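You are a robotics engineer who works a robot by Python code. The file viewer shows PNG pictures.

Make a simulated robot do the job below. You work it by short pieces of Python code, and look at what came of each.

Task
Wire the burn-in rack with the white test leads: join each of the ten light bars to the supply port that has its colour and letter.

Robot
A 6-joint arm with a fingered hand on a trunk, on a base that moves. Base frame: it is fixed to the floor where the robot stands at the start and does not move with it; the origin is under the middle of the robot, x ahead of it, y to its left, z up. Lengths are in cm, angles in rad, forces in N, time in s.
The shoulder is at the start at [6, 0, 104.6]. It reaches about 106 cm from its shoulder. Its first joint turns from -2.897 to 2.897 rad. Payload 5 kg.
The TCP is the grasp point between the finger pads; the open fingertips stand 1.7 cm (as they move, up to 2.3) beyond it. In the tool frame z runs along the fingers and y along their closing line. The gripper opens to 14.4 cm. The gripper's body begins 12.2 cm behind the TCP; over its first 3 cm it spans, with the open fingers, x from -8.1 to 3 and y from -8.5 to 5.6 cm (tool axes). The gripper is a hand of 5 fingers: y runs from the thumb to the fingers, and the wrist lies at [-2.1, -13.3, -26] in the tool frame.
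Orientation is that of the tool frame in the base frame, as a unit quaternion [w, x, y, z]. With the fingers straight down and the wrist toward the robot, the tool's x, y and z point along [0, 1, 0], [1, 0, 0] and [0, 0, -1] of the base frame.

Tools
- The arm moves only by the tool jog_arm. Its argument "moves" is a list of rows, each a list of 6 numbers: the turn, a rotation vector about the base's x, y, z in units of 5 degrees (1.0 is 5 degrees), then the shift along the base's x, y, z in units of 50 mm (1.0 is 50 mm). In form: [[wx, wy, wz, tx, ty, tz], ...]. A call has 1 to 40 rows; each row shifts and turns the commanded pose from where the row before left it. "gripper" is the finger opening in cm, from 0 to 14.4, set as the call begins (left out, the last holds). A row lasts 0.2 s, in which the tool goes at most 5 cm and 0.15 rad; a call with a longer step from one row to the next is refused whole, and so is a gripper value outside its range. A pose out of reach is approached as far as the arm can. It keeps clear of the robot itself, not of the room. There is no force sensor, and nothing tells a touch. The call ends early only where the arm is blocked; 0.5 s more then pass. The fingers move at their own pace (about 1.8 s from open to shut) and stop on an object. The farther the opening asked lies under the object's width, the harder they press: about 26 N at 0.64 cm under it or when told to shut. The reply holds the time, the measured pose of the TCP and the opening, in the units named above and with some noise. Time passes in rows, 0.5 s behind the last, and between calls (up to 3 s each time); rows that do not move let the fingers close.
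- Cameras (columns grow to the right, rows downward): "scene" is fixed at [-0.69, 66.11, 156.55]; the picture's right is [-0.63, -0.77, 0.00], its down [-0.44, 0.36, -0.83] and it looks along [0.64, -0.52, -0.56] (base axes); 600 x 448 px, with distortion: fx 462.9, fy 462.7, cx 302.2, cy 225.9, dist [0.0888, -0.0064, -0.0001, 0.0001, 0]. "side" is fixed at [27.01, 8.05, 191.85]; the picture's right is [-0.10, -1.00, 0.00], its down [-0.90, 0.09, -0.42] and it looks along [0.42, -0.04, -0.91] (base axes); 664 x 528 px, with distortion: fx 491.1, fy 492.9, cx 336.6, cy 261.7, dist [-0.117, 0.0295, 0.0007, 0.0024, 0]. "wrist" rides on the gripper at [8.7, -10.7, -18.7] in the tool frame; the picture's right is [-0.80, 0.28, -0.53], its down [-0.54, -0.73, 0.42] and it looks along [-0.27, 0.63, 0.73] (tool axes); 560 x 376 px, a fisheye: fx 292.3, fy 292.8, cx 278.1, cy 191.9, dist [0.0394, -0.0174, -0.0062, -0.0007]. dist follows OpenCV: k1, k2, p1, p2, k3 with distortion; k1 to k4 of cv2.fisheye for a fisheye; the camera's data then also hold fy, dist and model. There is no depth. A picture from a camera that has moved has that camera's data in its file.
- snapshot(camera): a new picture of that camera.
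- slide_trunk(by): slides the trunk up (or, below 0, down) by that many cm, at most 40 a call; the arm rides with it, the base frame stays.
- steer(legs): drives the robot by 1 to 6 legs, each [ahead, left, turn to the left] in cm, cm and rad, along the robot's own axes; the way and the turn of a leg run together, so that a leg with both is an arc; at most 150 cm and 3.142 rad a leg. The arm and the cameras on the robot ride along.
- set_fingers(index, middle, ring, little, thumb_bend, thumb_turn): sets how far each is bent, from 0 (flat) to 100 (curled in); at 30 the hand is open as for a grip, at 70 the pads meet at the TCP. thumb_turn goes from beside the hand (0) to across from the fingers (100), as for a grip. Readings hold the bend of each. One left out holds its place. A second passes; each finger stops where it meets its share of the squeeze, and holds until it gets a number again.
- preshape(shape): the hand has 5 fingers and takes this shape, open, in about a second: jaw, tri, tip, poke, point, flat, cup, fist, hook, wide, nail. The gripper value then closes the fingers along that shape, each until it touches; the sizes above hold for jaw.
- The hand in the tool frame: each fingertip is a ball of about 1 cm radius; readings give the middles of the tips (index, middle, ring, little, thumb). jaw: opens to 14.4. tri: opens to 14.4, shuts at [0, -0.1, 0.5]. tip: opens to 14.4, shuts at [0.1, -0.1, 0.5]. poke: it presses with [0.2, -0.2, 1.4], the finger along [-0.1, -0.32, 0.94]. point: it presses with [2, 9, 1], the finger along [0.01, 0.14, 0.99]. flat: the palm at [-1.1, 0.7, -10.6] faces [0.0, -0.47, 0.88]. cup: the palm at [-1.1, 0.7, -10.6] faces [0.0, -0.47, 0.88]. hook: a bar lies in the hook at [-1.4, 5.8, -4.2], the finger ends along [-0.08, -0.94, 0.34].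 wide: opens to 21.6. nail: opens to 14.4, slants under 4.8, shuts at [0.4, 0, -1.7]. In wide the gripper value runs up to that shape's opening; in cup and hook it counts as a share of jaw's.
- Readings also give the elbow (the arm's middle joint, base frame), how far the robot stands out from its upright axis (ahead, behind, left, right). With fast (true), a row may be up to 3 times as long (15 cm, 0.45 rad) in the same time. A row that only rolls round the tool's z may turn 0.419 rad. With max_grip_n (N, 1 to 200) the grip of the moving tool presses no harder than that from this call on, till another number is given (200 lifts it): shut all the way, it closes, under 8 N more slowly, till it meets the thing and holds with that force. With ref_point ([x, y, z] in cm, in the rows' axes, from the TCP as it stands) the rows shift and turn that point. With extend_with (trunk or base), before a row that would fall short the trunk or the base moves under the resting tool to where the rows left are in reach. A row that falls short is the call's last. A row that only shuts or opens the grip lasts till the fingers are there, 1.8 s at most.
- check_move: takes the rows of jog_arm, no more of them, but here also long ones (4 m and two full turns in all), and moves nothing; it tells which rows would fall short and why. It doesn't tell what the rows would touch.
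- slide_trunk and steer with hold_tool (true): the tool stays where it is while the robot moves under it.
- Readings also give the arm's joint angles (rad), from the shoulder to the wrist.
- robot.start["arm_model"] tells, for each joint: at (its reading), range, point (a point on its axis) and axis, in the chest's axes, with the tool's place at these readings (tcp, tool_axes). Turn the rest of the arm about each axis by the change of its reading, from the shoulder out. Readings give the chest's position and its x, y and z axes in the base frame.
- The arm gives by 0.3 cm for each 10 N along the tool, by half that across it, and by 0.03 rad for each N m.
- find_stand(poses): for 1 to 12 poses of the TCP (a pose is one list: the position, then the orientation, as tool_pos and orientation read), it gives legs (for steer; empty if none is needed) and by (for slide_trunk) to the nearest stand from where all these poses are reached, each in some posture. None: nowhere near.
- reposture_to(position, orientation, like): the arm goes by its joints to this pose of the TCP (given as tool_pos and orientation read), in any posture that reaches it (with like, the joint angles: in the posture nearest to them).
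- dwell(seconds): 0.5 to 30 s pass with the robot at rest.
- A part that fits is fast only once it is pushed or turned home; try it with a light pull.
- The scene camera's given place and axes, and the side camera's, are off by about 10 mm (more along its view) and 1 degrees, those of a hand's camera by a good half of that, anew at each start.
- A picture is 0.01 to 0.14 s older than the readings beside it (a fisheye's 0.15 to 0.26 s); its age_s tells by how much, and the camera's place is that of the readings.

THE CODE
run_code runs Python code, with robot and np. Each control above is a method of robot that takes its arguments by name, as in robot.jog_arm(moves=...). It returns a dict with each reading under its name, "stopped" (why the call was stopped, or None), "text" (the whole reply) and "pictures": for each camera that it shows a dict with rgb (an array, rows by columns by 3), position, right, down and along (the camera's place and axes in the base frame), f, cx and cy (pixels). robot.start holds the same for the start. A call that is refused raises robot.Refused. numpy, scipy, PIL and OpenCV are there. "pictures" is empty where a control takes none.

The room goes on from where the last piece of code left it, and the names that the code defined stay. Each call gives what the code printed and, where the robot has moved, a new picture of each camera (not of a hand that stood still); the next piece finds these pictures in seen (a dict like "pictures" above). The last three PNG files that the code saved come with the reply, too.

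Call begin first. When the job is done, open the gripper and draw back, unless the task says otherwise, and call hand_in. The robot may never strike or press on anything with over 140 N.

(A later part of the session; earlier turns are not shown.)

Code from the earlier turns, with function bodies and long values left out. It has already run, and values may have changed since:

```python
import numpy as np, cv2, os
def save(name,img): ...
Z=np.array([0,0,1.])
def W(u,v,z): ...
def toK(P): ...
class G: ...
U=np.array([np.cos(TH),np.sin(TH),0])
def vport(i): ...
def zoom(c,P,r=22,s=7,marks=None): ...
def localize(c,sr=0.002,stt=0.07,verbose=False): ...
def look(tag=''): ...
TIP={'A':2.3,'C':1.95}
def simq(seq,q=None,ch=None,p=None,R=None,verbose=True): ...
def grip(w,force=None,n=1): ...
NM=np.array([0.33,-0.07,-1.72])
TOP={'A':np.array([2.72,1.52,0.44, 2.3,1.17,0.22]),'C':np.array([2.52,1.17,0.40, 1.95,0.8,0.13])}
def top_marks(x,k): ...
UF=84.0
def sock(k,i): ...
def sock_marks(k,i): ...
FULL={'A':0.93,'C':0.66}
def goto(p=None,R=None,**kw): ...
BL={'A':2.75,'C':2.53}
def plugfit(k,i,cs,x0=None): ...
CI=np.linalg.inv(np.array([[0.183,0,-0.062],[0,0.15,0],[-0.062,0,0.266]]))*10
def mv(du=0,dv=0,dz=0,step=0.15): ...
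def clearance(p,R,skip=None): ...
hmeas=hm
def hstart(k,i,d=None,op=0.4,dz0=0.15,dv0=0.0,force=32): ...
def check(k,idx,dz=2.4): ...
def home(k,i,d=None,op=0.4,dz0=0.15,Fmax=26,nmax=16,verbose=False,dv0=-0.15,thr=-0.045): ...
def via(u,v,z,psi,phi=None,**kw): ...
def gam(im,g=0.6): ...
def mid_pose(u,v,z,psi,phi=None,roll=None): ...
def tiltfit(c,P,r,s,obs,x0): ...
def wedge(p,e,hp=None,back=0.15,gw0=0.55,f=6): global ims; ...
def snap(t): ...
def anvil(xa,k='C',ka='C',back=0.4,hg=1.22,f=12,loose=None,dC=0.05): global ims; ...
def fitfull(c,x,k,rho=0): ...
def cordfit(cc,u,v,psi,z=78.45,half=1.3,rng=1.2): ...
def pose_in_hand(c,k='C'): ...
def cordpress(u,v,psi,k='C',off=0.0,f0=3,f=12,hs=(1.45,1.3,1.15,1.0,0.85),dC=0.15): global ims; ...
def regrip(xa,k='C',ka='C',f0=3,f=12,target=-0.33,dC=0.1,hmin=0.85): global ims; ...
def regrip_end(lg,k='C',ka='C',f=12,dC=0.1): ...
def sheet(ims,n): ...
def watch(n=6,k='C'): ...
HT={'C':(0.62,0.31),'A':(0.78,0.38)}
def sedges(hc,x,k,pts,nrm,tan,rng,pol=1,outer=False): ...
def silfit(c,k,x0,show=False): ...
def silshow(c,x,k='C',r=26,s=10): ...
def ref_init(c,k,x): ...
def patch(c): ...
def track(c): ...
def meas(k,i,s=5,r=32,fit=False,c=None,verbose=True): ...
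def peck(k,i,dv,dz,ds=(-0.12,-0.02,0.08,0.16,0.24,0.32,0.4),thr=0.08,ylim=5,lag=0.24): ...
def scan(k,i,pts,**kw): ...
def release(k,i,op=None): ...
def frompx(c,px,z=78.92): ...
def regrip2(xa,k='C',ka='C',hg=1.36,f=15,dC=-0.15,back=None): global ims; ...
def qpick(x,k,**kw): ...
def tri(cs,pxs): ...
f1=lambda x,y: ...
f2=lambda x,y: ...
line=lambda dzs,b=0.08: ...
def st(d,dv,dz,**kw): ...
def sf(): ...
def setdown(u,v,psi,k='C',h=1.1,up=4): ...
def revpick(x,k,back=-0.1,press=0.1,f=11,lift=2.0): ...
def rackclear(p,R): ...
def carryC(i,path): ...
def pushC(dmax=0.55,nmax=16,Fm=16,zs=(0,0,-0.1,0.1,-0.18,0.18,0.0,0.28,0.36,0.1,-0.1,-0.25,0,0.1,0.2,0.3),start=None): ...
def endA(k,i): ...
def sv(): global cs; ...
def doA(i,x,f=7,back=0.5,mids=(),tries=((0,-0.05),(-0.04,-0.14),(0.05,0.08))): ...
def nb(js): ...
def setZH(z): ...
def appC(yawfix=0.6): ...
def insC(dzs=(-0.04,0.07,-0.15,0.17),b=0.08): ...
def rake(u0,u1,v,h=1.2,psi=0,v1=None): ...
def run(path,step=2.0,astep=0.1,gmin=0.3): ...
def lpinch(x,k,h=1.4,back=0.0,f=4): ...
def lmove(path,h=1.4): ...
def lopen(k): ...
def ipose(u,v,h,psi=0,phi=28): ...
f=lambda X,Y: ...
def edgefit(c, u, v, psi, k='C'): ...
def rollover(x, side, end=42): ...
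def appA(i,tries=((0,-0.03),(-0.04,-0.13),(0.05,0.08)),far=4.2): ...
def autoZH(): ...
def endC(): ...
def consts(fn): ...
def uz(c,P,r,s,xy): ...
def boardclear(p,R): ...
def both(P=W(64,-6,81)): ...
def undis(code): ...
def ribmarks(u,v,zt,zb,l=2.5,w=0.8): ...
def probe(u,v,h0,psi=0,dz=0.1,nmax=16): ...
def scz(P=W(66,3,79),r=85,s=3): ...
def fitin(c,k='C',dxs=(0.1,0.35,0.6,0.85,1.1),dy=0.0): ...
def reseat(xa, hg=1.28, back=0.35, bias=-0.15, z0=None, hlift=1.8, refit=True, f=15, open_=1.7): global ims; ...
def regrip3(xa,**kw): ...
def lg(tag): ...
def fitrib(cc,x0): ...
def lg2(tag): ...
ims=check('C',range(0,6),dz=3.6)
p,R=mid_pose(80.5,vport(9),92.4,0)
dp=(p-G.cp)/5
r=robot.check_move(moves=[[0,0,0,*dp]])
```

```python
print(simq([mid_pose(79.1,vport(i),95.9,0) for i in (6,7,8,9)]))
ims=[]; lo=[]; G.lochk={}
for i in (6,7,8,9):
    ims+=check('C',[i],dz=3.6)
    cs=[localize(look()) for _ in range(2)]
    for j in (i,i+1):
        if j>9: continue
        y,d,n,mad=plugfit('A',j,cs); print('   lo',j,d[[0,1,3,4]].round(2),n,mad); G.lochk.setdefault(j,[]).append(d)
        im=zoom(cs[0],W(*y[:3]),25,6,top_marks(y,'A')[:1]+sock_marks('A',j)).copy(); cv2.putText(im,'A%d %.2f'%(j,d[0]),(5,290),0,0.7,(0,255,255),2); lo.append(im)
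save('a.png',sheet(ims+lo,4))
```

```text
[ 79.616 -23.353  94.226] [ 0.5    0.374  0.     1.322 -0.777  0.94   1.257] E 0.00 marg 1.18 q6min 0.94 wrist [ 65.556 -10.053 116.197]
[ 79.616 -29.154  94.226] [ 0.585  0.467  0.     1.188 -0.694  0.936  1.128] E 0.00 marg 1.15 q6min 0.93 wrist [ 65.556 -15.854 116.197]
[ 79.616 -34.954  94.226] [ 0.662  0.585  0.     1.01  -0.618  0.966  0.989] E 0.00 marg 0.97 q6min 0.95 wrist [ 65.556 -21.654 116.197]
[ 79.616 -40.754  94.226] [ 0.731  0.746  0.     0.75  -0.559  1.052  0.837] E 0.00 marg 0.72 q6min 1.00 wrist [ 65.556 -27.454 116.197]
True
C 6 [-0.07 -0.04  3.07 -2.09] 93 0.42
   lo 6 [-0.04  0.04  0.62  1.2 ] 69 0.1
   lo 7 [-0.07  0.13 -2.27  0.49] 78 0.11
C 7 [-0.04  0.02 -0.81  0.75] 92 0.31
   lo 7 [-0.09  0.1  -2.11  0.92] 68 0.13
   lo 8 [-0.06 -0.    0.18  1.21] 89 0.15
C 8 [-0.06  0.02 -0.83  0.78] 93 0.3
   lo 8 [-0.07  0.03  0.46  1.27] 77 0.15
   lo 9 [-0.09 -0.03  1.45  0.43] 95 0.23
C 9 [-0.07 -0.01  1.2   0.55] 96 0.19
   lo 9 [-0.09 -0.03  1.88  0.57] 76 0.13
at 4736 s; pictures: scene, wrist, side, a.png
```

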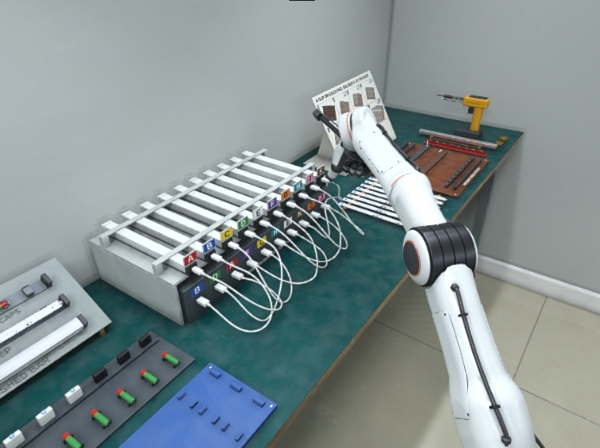

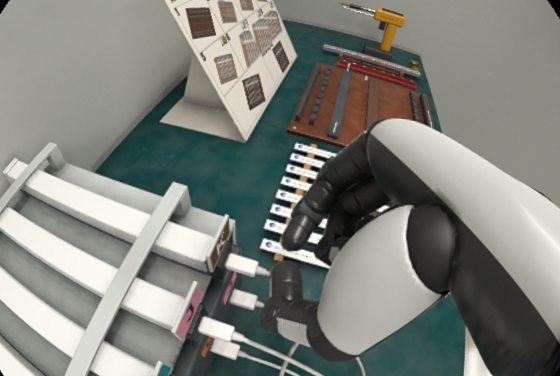

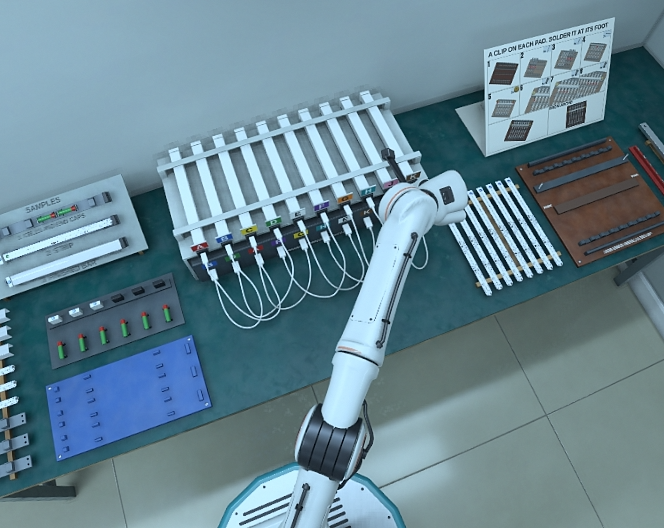

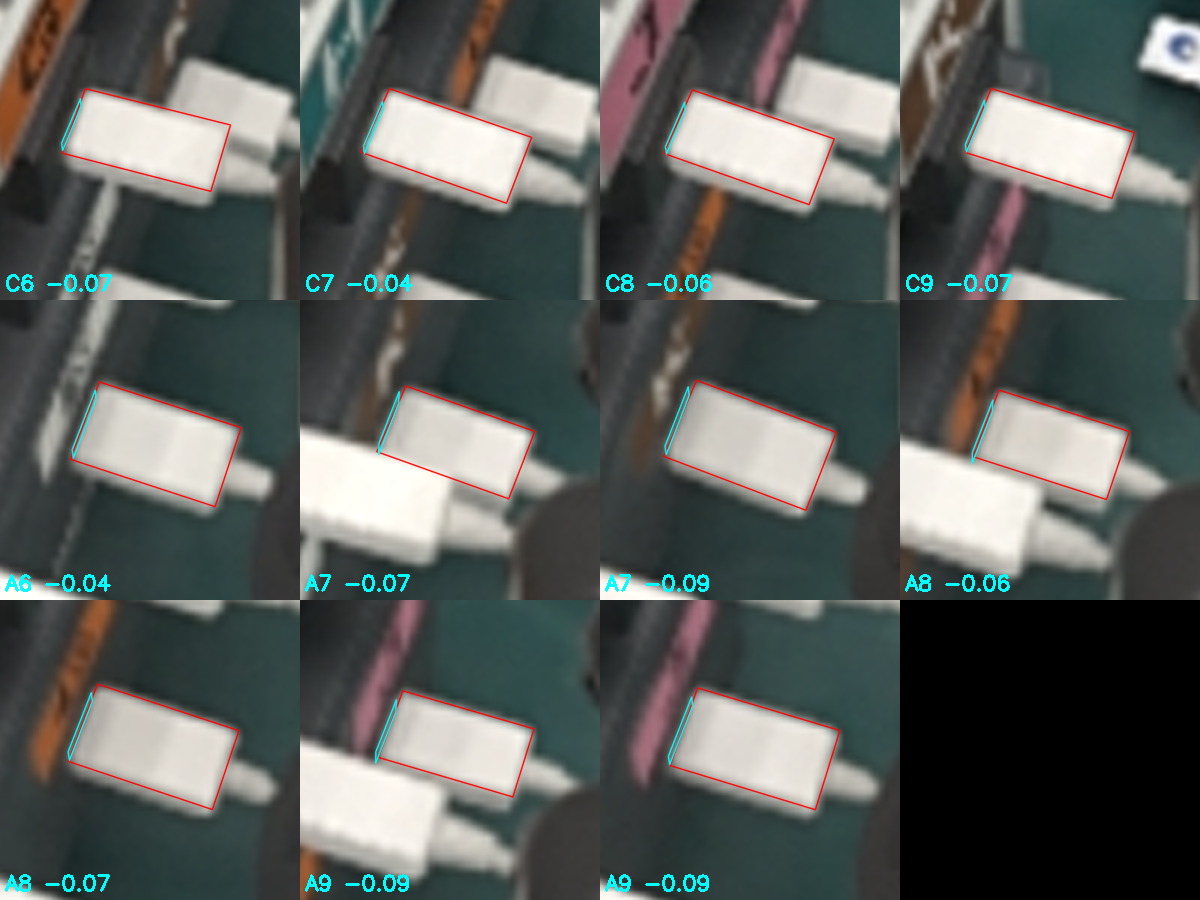

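```python
print(BL,FULL,TIP,HT,TOP)
for i in (3,6):
    s=sock('C',i); p,R=mid_pose(UF-BL['C']-0.7,s[1],s[2]+0.1,0); print(i,clearance(p,R,('C',i)))
```

```text
{'A': 2.75, 'C': 2.53} {'A': 0.93, 'C': 0.66} {'A': 2.3, 'C': 1.95} {'C': (0.62, 0.31), 'A': (0.78, 0.38)} {'A': array([2.749, 1.6  , 0.374, 2.238, 1.229, 0.1  ]), 'C': array([2.533, 1.27 , 0.302, 1.928, 0.88 , 0.038])}
3 (np.float64(-0.19531253392248304), 'C2')
6 (np.float64(-0.1953125339224826), 'C5')
at 4736 s; pictures: none, as the robot has not moved
```

```python
ims=check('C',[7,6],dz=3.6)
G.d=G.chk['C',6]; hs=home('C',6,op=0.2,dz0=0.15,dv0=-0.05,Fmax=23,nmax=9)
goto(G.cp+1.0*Z)
ims+=check('C',[7,6,5],dz=3.6)
save('a.png',sheet([cv2.resize(a,(300,300)) for a in hs]+ims,5))
```

```text
C 7 [-0.04  0.06 -1.38 -0.74] 81 0.22
C 6 [-0.08 -0.07  3.29 -0.15] 93 0.26
 gw 0.01 mid [-3.91 -0.07  0.28] off [-0.12 -0.01 -0.14] F [0. 0. 0.] plug [-0.08  0.01  1.52 -1.39] 42
home [(-5, 0.18, 1), (4, 0.18, 3), (29, -0.07, 2), (22, -0.08, 3), (23, -0.08, 2), (24, -0.08, 3), (23, -0.07, 4), (20, -0.04, 2), (21, -0.05, 0)]
 gw 1.2 mid [-4.7   0.27  2.78] off [-0.05 -0.09 -0.22] F [0. 0. 0.] plug [-0.06  0.1  -1.01 -1.73] 42
HOMED C 6 [-0.06  0.1  -1.01 -1.73]
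C 7 [-0.05  0.02 -0.34  1.66] 93 0.31
C 6 [-0.05  0.15 -4.02 -0.37] 94 0.32
C 5 [-0.06  0.02 -0.64  0.65] 93 0.38
at 4757 s; pictures: scene, wrist, side, a.png
```

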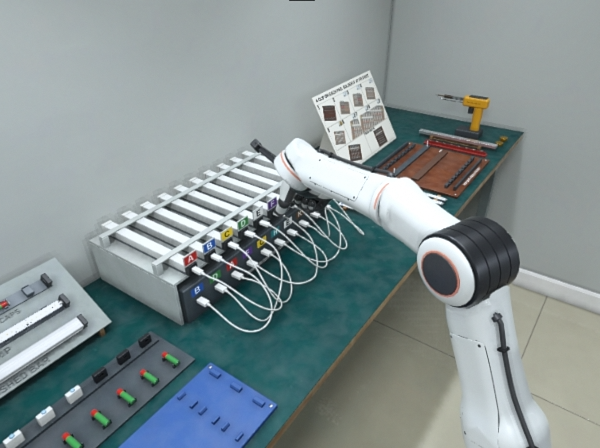

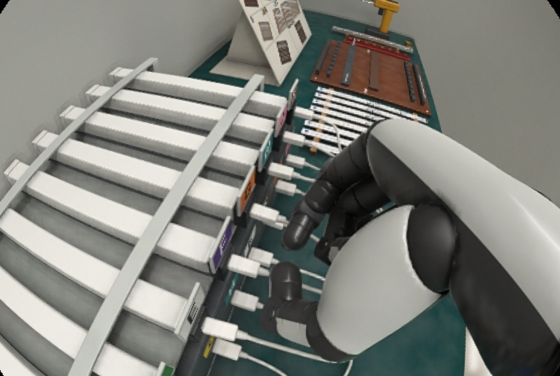

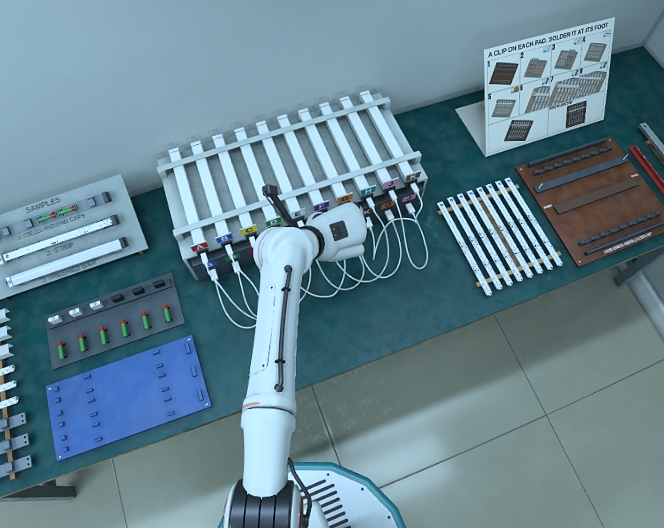

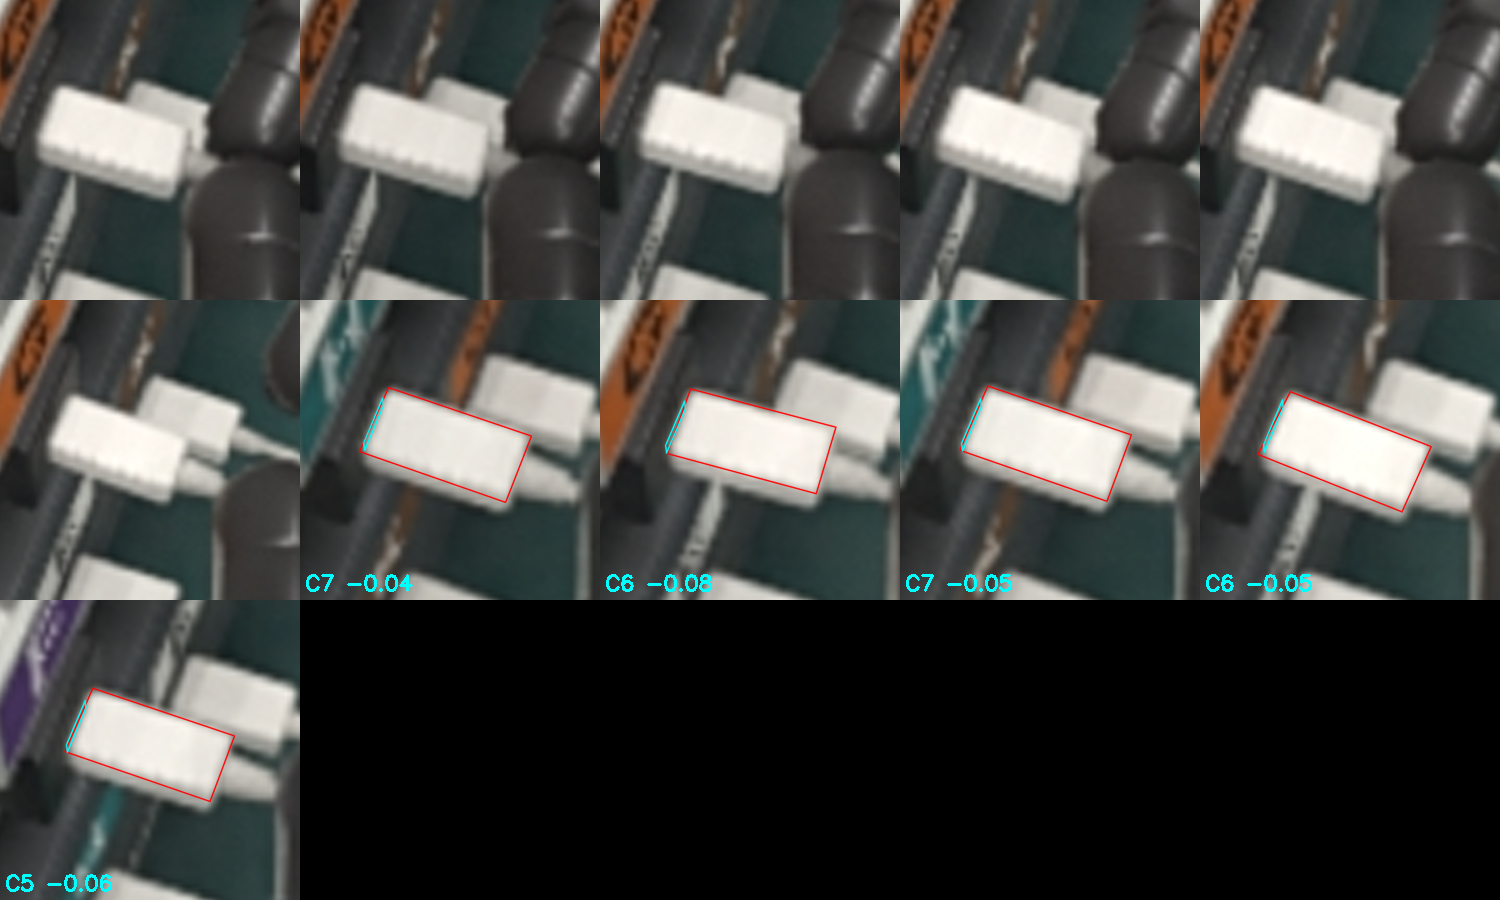

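```python
def home2(k,i,d=None,op=0.2,dz0=0.15,Fmax=22,nmax=9,dv0=-0.03,thr=-0.05,vend=0.0):
    ims=[hstart(k,i,d,op=op,dz0=dz0,dv0=dv0)]; log=[]; j=0; good=0; last=-9; zdown=0; side=0; s=sock(k,i); e0=G.e0.copy()
    wig=[(0,-0.08),(0,0.08),(0,0.08),(0,-0.08)]
    for it in range(nmax):
        F=G.F; du=0.2 if F[0]<7 else 0.11 if F[0]<Fmax-4 else 0.0; dv=dz=0
        if F[0]>9 and du>0 and zdown<0.1: dz=-0.04; zdown+=0.04
        if F[0]>6 and abs(G.d[3]-0.5)>2 and abs(side)<0.4: dv=0.08*np.sign(G.d[3]); side+=dv
        if F[0]>17 and G.d[0]<last+0.04: dv+=wig[j%4][0]; dz+=wig[j%4][1]; j+=1
        last=G.d[0]; mv(du,dv,dz,0.25); im=hmeas(False); m=toK(G.cp+G.cR@NM)-s+e0
        log.append((int(G.F[0]),float(G.d[0].round(2)),int(round(G.d[3])),float(m[1].round(2)),float(m[2].round(2))))
        good=good+1 if (thr<G.d[0]<0.08 and G.F[0]>15 and abs(G.d[3]-0.5)<2.2) else 0
        if good>=2 or G.c['gw']>op+0.6 or G.F[0]>33: break
    print('home',log); ims.append(im)
    m=toK(G.cp+G.cR@NM)-s+e0; mv(-0.2,vend-m[1],0.1-m[2],0.15); ims.append(hmeas())
    mv(-0.35,0,0,0.25); grip(1.1,20,1); mv(-0.5,0,0,0.5); mv(-0.4,0,2.5,1); robot.dwell(seconds=0.5); G.e0=None; ims.append(hmeas()); G.skip=None
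    print('HOMED',k,i,G.d[[0,1,3,4]].round(2)); goto(G.cp+1.0*Z); return [cv2.resize(a,(300,300)) for a in ims]
ims=check('C',[6],dz=3.6)
ims+=home2('C',6,G.chk['C',6])
ims+=check('C',[7,6,5],dz=3.6)
save('a.png',sheet(ims,4))
```

```text
C 6 [-0.07  0.14 -3.49  1.22] 90 0.21
 gw 0.0 mid [-3.91  0.16  0.26] off [-0.13 -0.05 -0.14] F [0. 0. 0.] plug [-0.06  0.09 -1.25 -0.5 ] 45
home [(8, -0.01, -1, 0.12, 0.12), (11, -0.08, 0, 0.12, 0.12), (12, -0.06, 0, 0.12, 0.08), (17, -0.07, 1, 0.12, 0.04), (21, -0.07, 1, 0.12, -0.08), (22, -0.09, 0, 0.12, -0.0), (22, -0.07, 1, 0.12, 0.08), (21, -0.08, 0, 0.12, -0.0), (20, -0.07, 0, 0.12, -0.08)]
 gw 0.0 mid [-3.47  0.05  0.24] off [-0.32 -0.03 -0.15] F [12. -1.  3.] plug [-0.07  0.08  0.66 -0.25] 41
 gw 1.16 mid [-4.72  0.05  2.74] off [-0.07 -0.05 -0.06] F [0. 0. 0.] plug [-0.04  0.07 -0.08 -1.19] 47
HOMED C 6 [-0.04  0.07 -0.08 -1.19]
C 7 [-0.03  0.06 -0.92 -0.06] 87 0.26
C 6 [-0.03  0.08 -1.91  0.77] 88 0.34
C 5 [-0.06  0.02 -0.19 -1.94] 96 0.46
at 4776 s; pictures: scene, wrist, side, a.png
```

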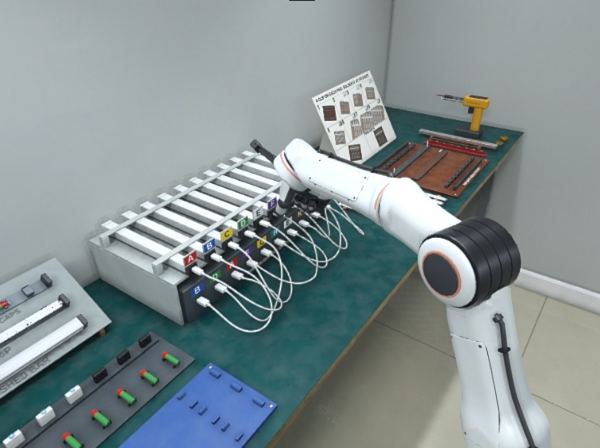

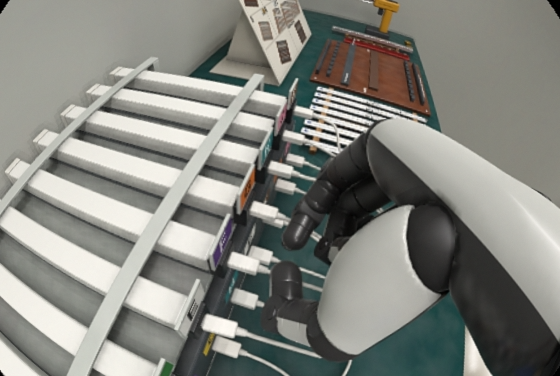

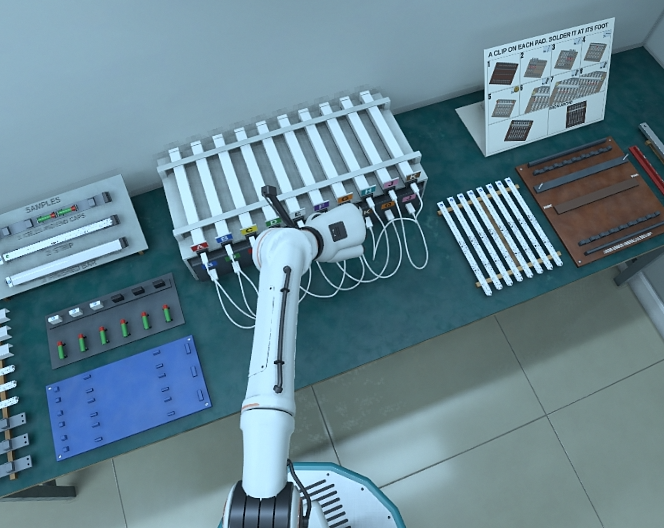

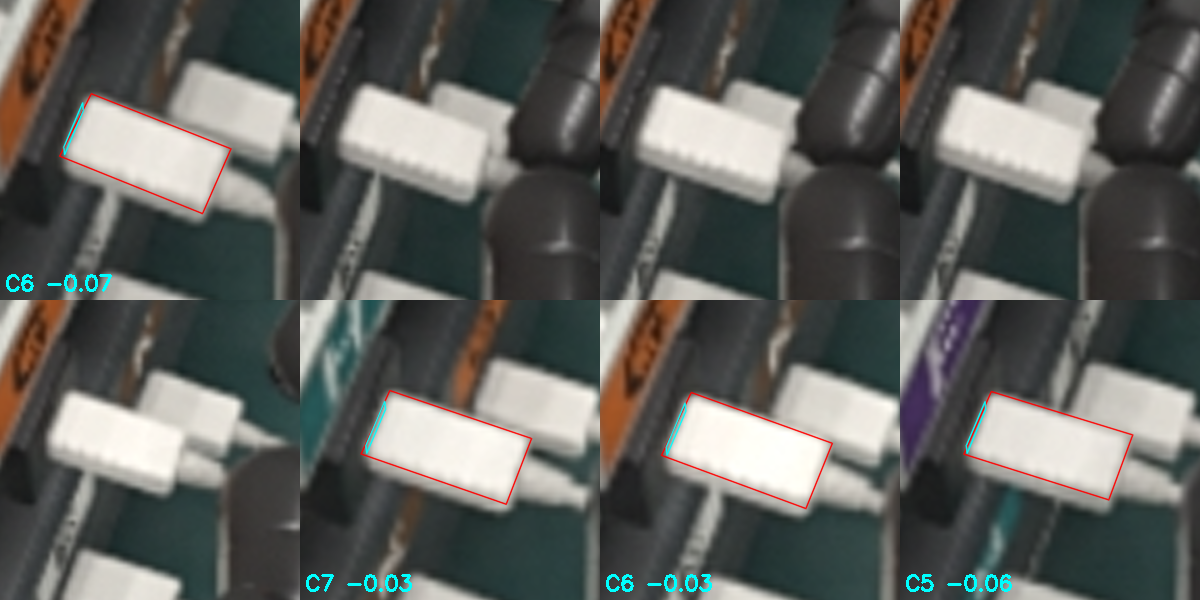

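```python
ims=[]
for i in (5,4,3):
    check('C',[i],dz=3.6); hs=home2('C',i,G.chk['C',i],vend=-0.02); ims+=[hs[1]]
ims+=check('C',[6,5,4,3,2,1,0],dz=3.6)
save('a.png',sheet(ims,5))
```

```text
C 5 [-0.05  0.03 -0.47 -0.88] 93 0.45
 gw 0.0 mid [-3.83 -0.15  0.22] off [-0.01  0.06  0.03] F [0. 0. 0.] plug [ 0.05 -0.05  0.99 -0.07] 43
home [(17, -0.06, 1, -0.09, 0.25), (18, -0.06, 0, -0.09, 0.13), (19, -0.06, 1, -0.09, 0.21), (18, -0.06, 2, -0.09, 0.29), (18, -0.07, 2, -0.09, 0.21), (18, -0.07, 2, -0.09, 0.13), (18, -0.07, 2, -0.09, 0.21), (20, -0.07, 2, -0.09, 0.29), (17, -0.06, 2, -0.09, 0.21)]
 gw 0.0 mid [-3.72 -0.08  0.07] off [-0.15  0.   -0.1 ] F [10.  3.  7.] plug [-0.07  0.05  0.01 -0.51] 40
 gw 1.03 mid [-4.97 -0.08  2.57] off [-0.03  0.04 -0.15] F [0. 0. 0.] plug [-0.09  0.14 -4.39  0.46] 45
HOMED C 5 [-0.09  0.14 -4.39  0.46]
C 4 [-0.08 -0.11  3.6  -2.4 ] 89 0.27
 gw 0.03 mid [-3.91 -0.23  0.28] off [-0.12 -0.09 -0.13] F [0. 0. 0.] plug [-0.11 -0.12  4.43 -0.98] 44
home [(10, -0.08, 4, -0.32, 0.14), (5, -0.05, 6, -0.24, 0.1), (14, -0.07, 5, -0.24, 0.1), (14, 0.21, 6, -0.16, 0.06), (20, 0.0, 3, -0.08, 0.02), (19, -0.0, 3, 0.0, -0.06), (25, -0.08, 1, 0.08, 0.02), (26, -0.06, 1, 0.08, 0.1), (24, -0.06, 0, 0.08, 0.02)]
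 gw 0.03 mid [-3.38  0.07  0.23] off [-0.39 -0.15  0.05] F [13.  4. -4.] plug [-0.06 -0.04  0.45  0.11] 41
 gw 1.17 mid [-4.63  0.07  2.73] off [-0.12  0.02  0.01] F [0. 0. 0.] plug [-0.04  0.01  0.7  -1.7 ] 44
HOMED C 4 [-0.04  0.01  0.7  -1.7 ]
C 3 [-0.12 -0.11  5.44 -2.  ] 84 0.3
 gw 0.0 mid [-4.07 -0.27  0.27] off [ 0.11  0.06 -0.09] F [0. 0. 0.] plug [ 0.09  0.01  1.44 -0.74] 45
home [(9, 0.14, 2, -0.21, 0.19), (23, -0.07, 1, -0.21, 0.15), (14, 0.11, 2, -0.21, 0.07), (19, 0.08, 1, -0.21, 0.03), (28, -0.07, 0, -0.21, 0.11), (30, -0.08, 0, -0.21, 0.19), (28, -0.07, 1, -0.21, 0.11), (28, -0.09, 1, -0.21, 0.03), (29, -0.09, 1, -0.21, 0.11)]
 gw 0.0 mid [-3.85 -0.08  0.19] off [-0.18 -0.08 -0.11] F [17. 10.  5.] plug [-0.07  0.06 -0.29 -0.03] 45
 gw 1.14 mid [-5.1  -0.08  2.69] off [-0.04  0.04 -0.09] F [0. 0. 0.] plug [-0.09  0.04  1.04  0.14] 47
HOMED C 3 [-0.09  0.04  1.04  0.14]
C 6 [-0.04  0.08 -1.76 -0.62] 94 0.46
C 5 [-0.11  0.12 -3.02  1.97] 86 0.46
C 4 [-0.03  0.    0.07 -0.04] 96 0.4
C 3 [-0.08  0.03 -0.1   1.68] 96 0.33
C 2 [-0.03  0.08 -0.8   0.58] 95 0.45
C 1 [-0.06 -0.05  2.44 -0.73] 89 0.16
C 0 [-0.05  0.03 -0.21  1.3 ] 90 0.24
at 4833 s; pictures: scene, wrist, side, a.png
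```

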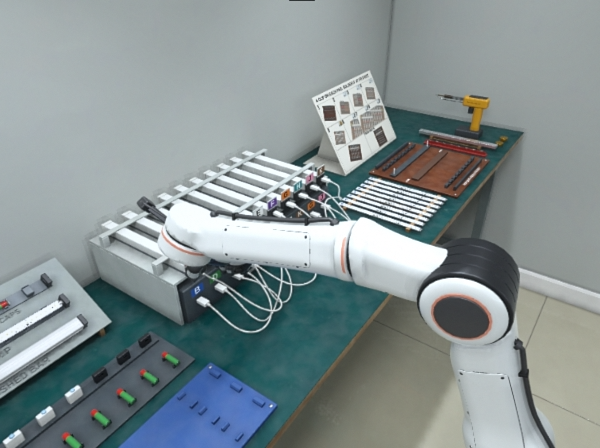

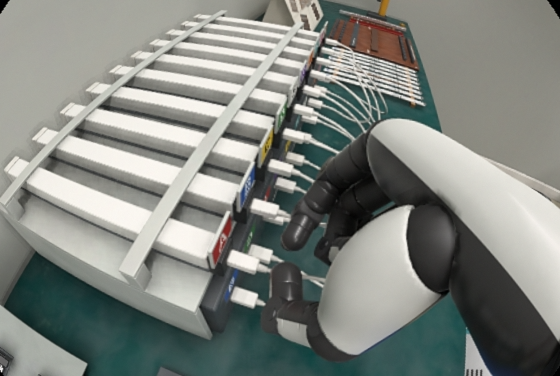

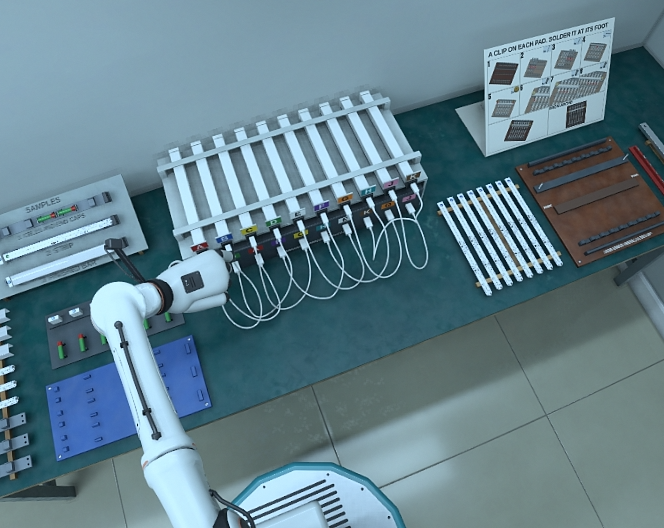

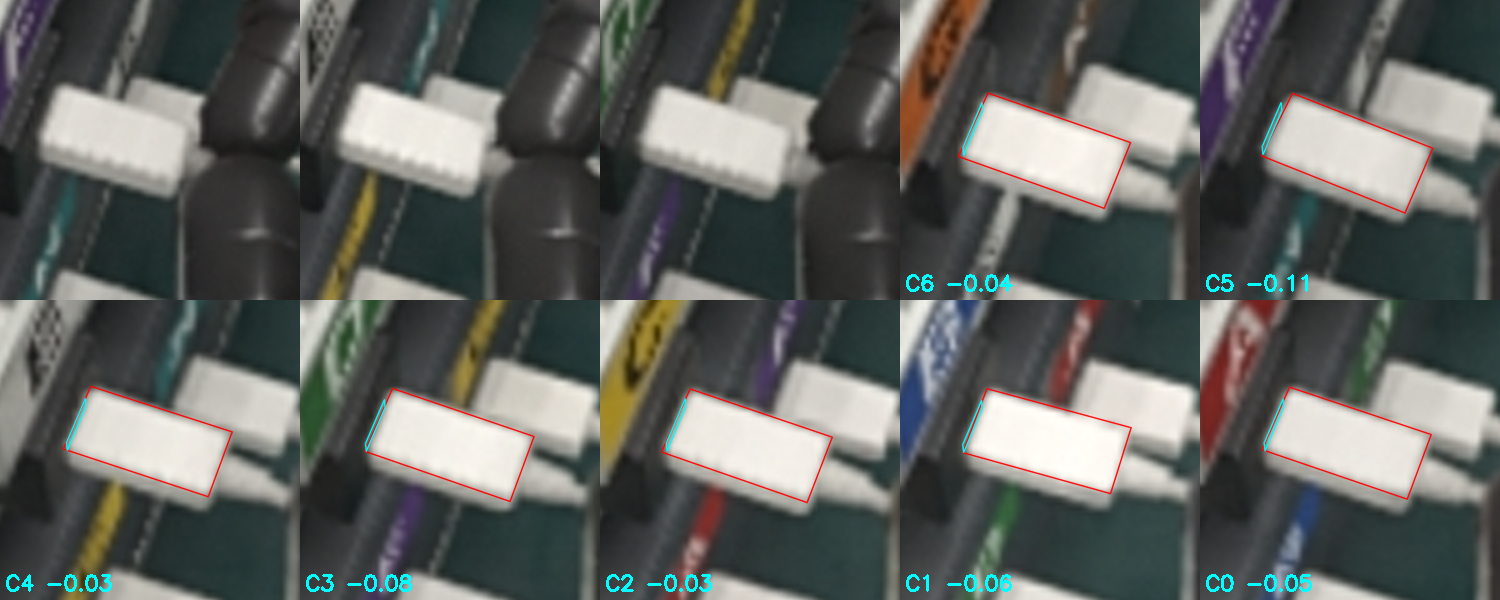

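```python
def hm3(n=3):
    es=[];ds=[]
    for _ in range(n):
        im=hmeas(False); es.append(G.e.copy()); ds.append(G.d.copy())
    es=np.array(es); ds=np.array(ds); j=np.argsort(ds[:,0])[len(ds)//2] if np.ptp(ds[:,0])<0.06 else np.argmin(ds[:,0])
    ok=np.abs(ds[:,0]-ds[j,0])<0.05; G.e=es[ok].mean(0); G.d=ds[ok].mean(0); G.F=-CI@(G.e-G.e0) if G.e0 is not None else np.zeros(3)
    k,i=G.hk; m=toK(G.cp+G.cR@NM)-sock(k,i)
    print(' gw',G.c['gw'],'true mid',(m+G.e).round(2),'F',G.F.round(0),'plug',G.d[[0,1,3,4]].round(2),ok.sum()); return cv2.resize(im,(300,300))
via(79.1,vport(2),96.3,0,step=2); ims=check('C',[5],dz=3.6)
hstart('C',5,G.chk['C',5],op=0.2,dz0=0.15,dv0=-0.03); G.e0=None; ims.append(hm3()); G.e0=G.e.copy()
save('a.png',sheet(ims,5))
```

```text
C 5 [-0.1   0.12 -3.74  1.18] 89 0.34
 gw 0.02 mid [-3.89 -0.01  0.14] off [-0.06  0.   -0.05] F [0. 0. 0.] plug [-0.11  0.08 -1.69 -1.03] 34
 gw 0.02 true mid [-3.95 -0.01  0.11] F [0. 0. 0.] plug [-0.11  0.11 -3.03  0.07] 3
at 4841 s; pictures: scene, wrist, side, a.png
```

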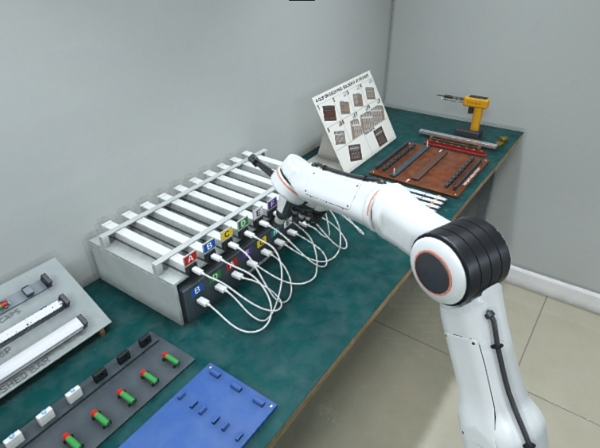

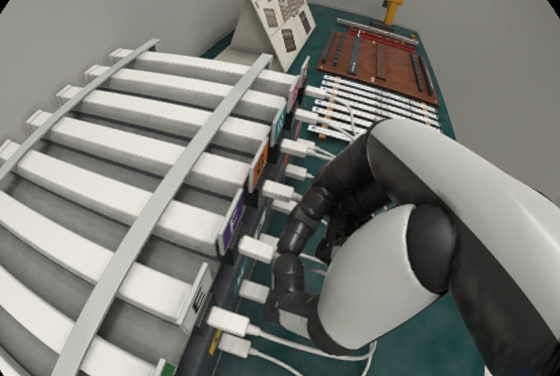

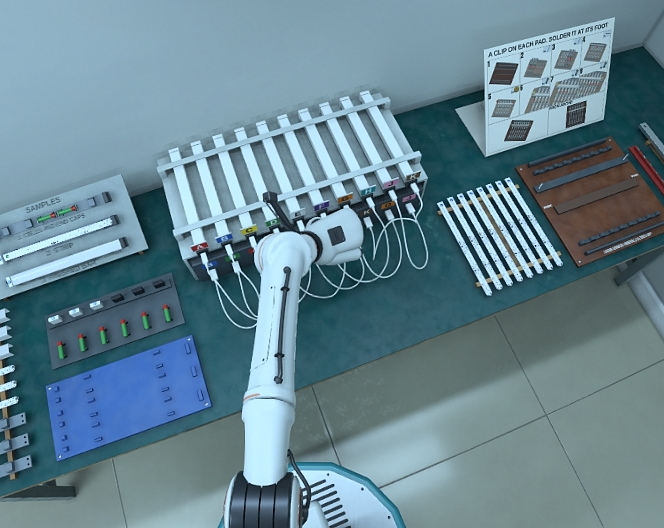

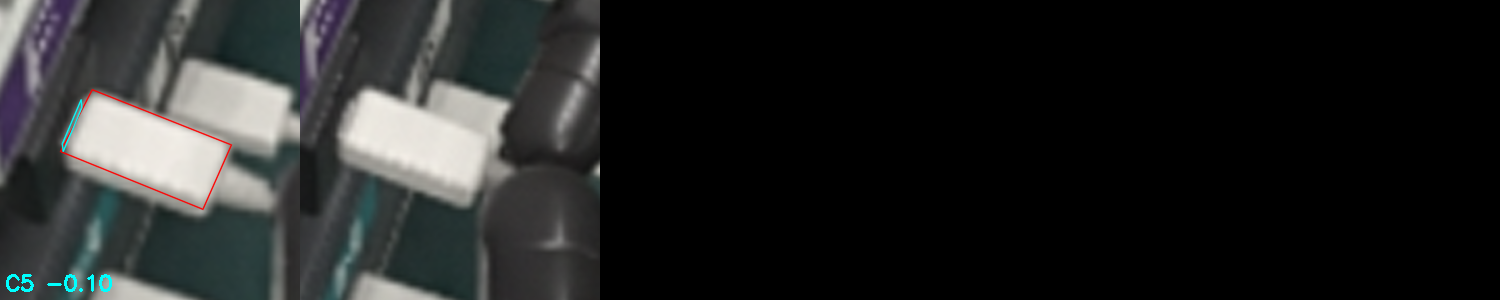

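```python
ims=[]
for a in [(0.2,0,0),(0.2,-0.03,0),(0.15,-0.03,0),(0.12,0,0),(0.05,0,-0.08),(0,0,0.1)]:
    if G.F[0]>21: a=(0,)+a[1:]
    mv(*a,0.25); ims.append(hm3())
save('a.png',sheet(ims,5))
```

```text
gw 0.02 true mid [-3.97  0.1   0.16] F [12. -7.  1.] plug [-0.13  0.17 -1.5  -0.18] 1
 gw 0.02 true mid [-3.84 -0.05  0.04] F [18.  1.  7.] plug [-0.11  0.09 -1.82  0.12] 3
 gw 0.02 true mid [-3.58  0.07 -0.01] F [12. -9.  7.] plug [ 0.15  0.22 -1.22 -0.71] 3
 gw 0.02 true mid [-3.55  0.05  0.02] F [17. -7.  7.] plug [ 0.14  0.19 -0.77 -0.55] 3
 gw 0.02 true mid [-3.75 -0.09 -0.05] F [32.  2. 11.] plug [-0.09  0.08 -0.78 -1.47] 3
 gw 0.02 true mid [-3.74 -0.08 -0.05] F [33.  1. 14.] plug [-0.1   0.08 -0.93 -1.37] 3
at 4845 s; pictures: scene, wrist, side, a.png
```

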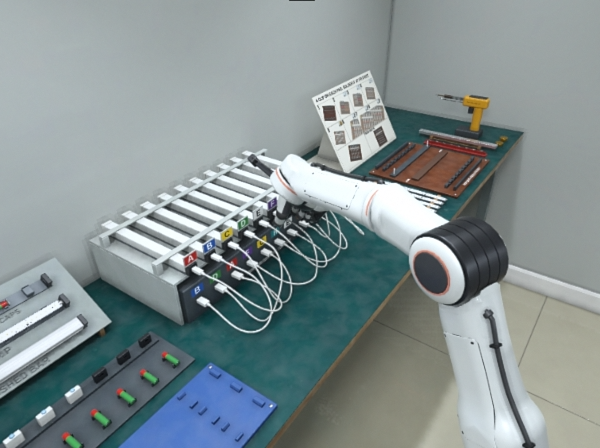

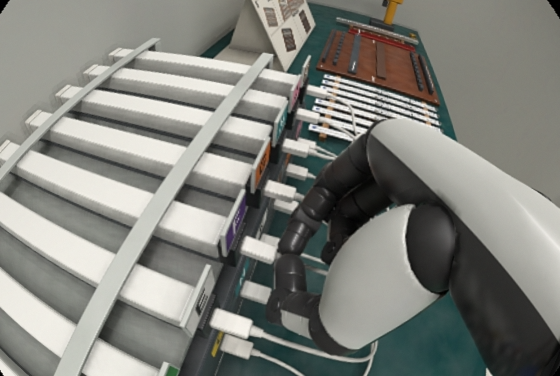

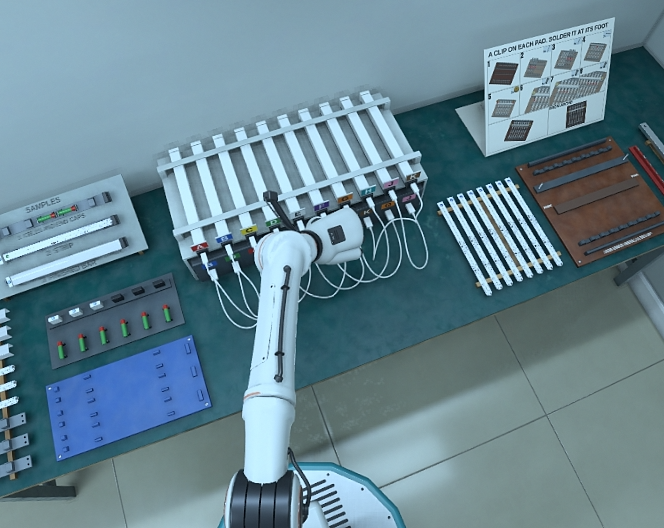

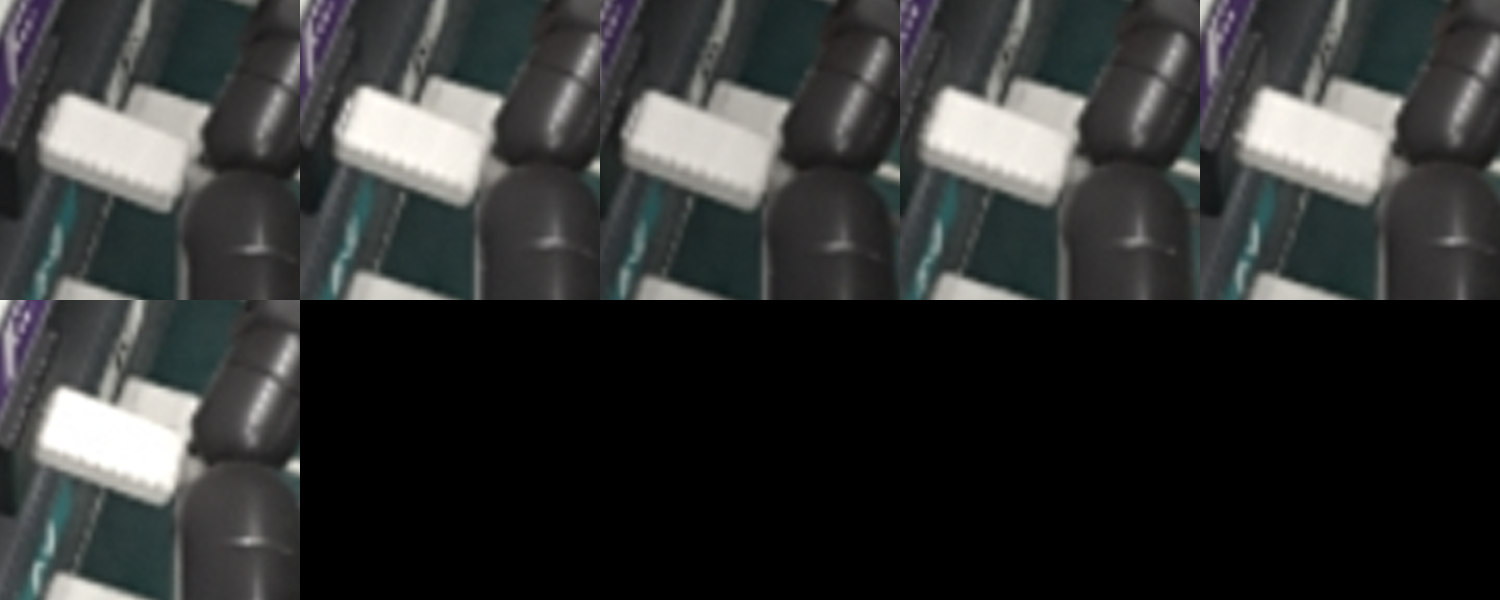

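```python
def hz(r=14,s=14):
    k,i=G.hk; c=G.c; return gam(zoom(c,W(*G.y[:3])+1.1*U,r,s),0.8)
ims=[hz()]
for a in [(-0.08,0,0.12),(0,0,0.12),(0,-0.08,0.05),(0,0.08,0.05)]:
    mv(*a,0.25); hm3(); ims.append(hz())
save('a.png',sheet(ims,4))
```

```text
gw 0.02 true mid [-3.76 -0.08  0.06] F [29.  1. 14.] plug [-0.08  0.03 -0.25 -1.  ] 3
 gw 0.02 true mid [-3.76 -0.08  0.06] F [31.  1. 19.] plug [-0.08  0.04 -0.21 -1.18] 2
 gw 0.02 true mid [-3.77 -0.08  0.11] F [31. -5. 19.] plug [-0.07  0.02  0.56 -0.58] 3
 gw 0.02 true mid [-3.77 -0.09  0.13] F [32.  2. 20.] plug [-0.07  0.02  0.79 -0.92] 3
at 4846 s; pictures: scene, wrist, side, a.png
```

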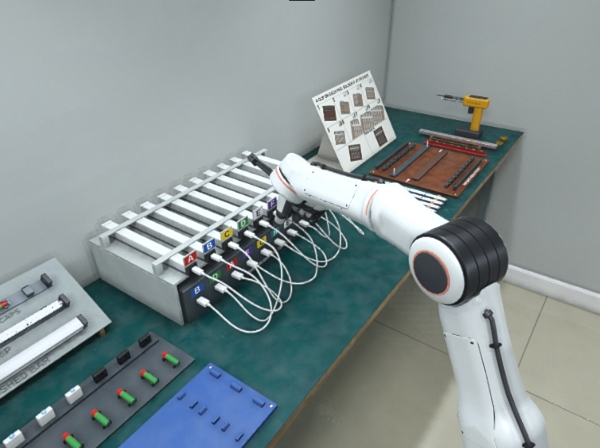

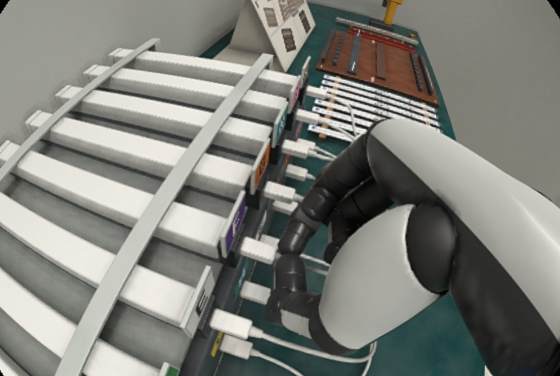

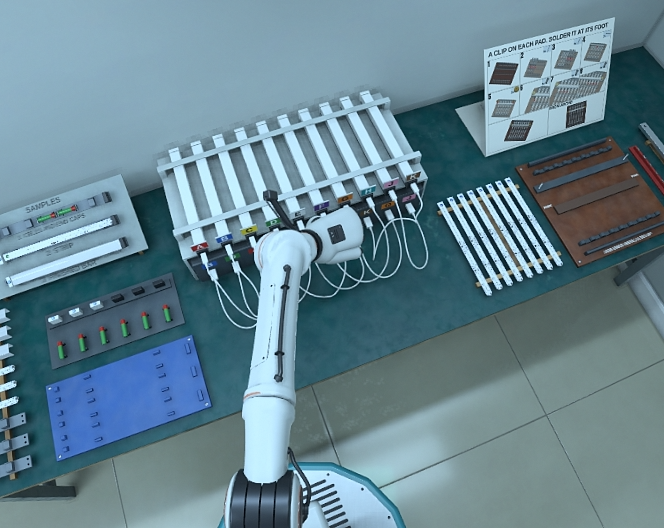

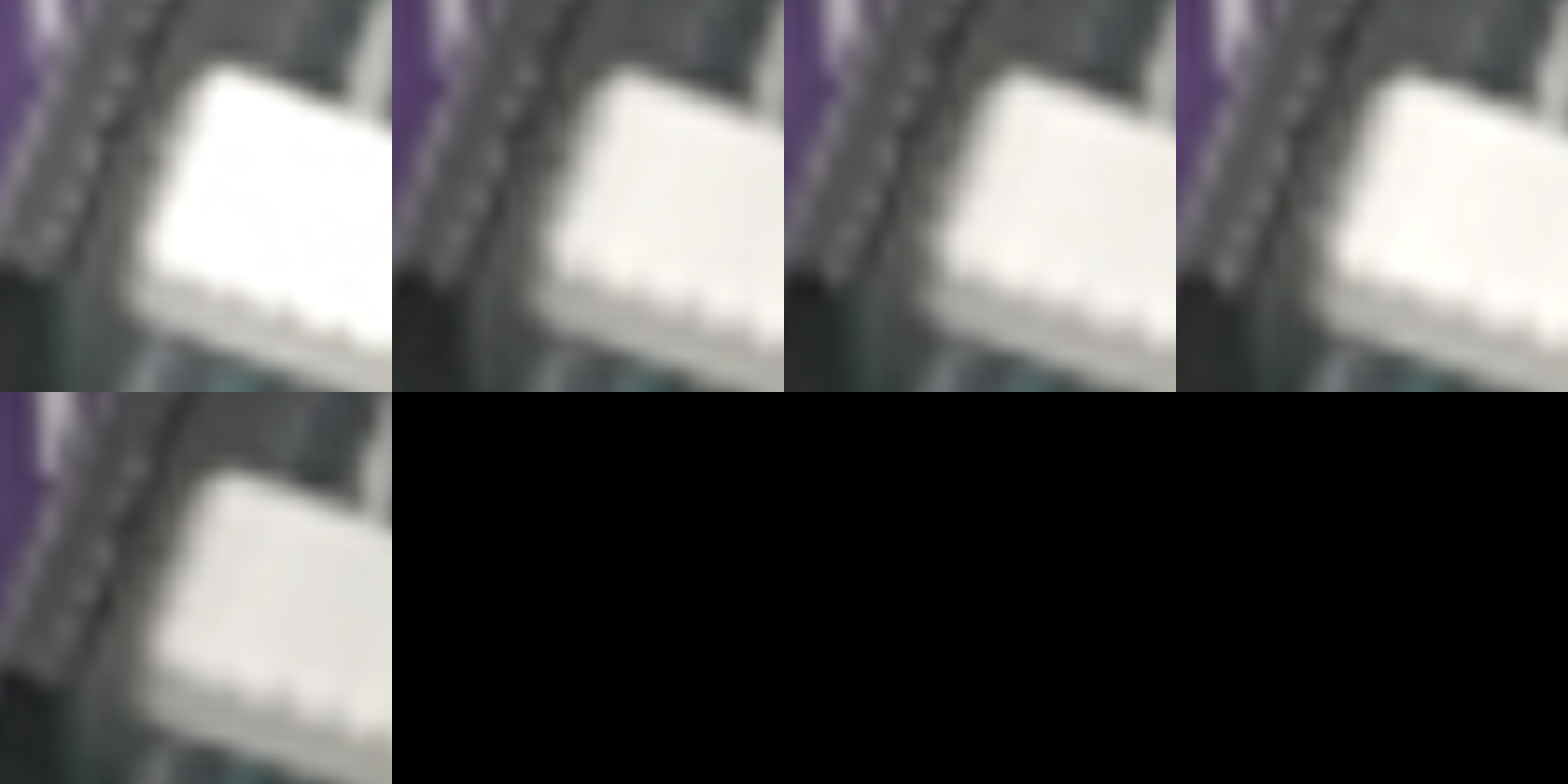

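```python
g=G.e-G.e0; print(g.round(2)); ims=[]
mv(*(g*0.75),0.15); ims.append(hm3())
grip(0.7,20,1); ims.append(hm3())
mv(*(g*0.25+np.array([-0.25,0,0])),0.2); ims.append(hm3())
grip(1.3,20,1); mv(-0.4,0,0,0.4); ims.append(hm3())
mv(-0.2,0,1.2,0.6); ims.append(hm3())
mv(-0.2,0,1.4,0.7); G.e0=None; ims.append(hm3()); G.skip=None
goto(G.cp+1.0*Z); ims+=check('C',[6,5,4],dz=3.6)
save('a.png',sheet(ims,5))
```

```text
[-0.45 -0.03 -0.34]
 gw 0.02 true mid [-3.78 -0.06  0.09] F [ 9. -2.  7.] plug [-0.08  0.06  0.03 -0.68] 3
 gw 0.75 true mid [-3.66 -0.02  0.14] F [ 1. -4.  3.] plug [-0.07 -0.    0.93 -1.42] 3
 gw 0.79 true mid [-4.03 -0.08 -0.01] F [ 3. -1.  6.] plug [-0.06  0.02  1.11 -1.56] 3
 gw 1.13 true mid [-4.45 -0.02 -0.04] F [ 4. -5.  7.] plug [-0.07  0.07 -0.55  0.16] 3
 gw 1.13 true mid [-4.69 -0.1   1.17] F [6. 0. 8.] plug [-0.05 -0.   -0.49 -0.47] 3
 gw 1.13 true mid [-4.85 -0.02  2.62] F [0. 0. 0.] plug [-0.06  0.02  0.46 -0.73] 3
C 6 [-0.03  0.1  -1.59  0.38] 91 0.3
C 5 [-0.05  0.08 -3.41 -2.08] 88 0.38
C 4 [-0.03  0.04  0.31 -1.43] 95 0.38
at 4858 s; pictures: scene, wrist, side, a.png
```

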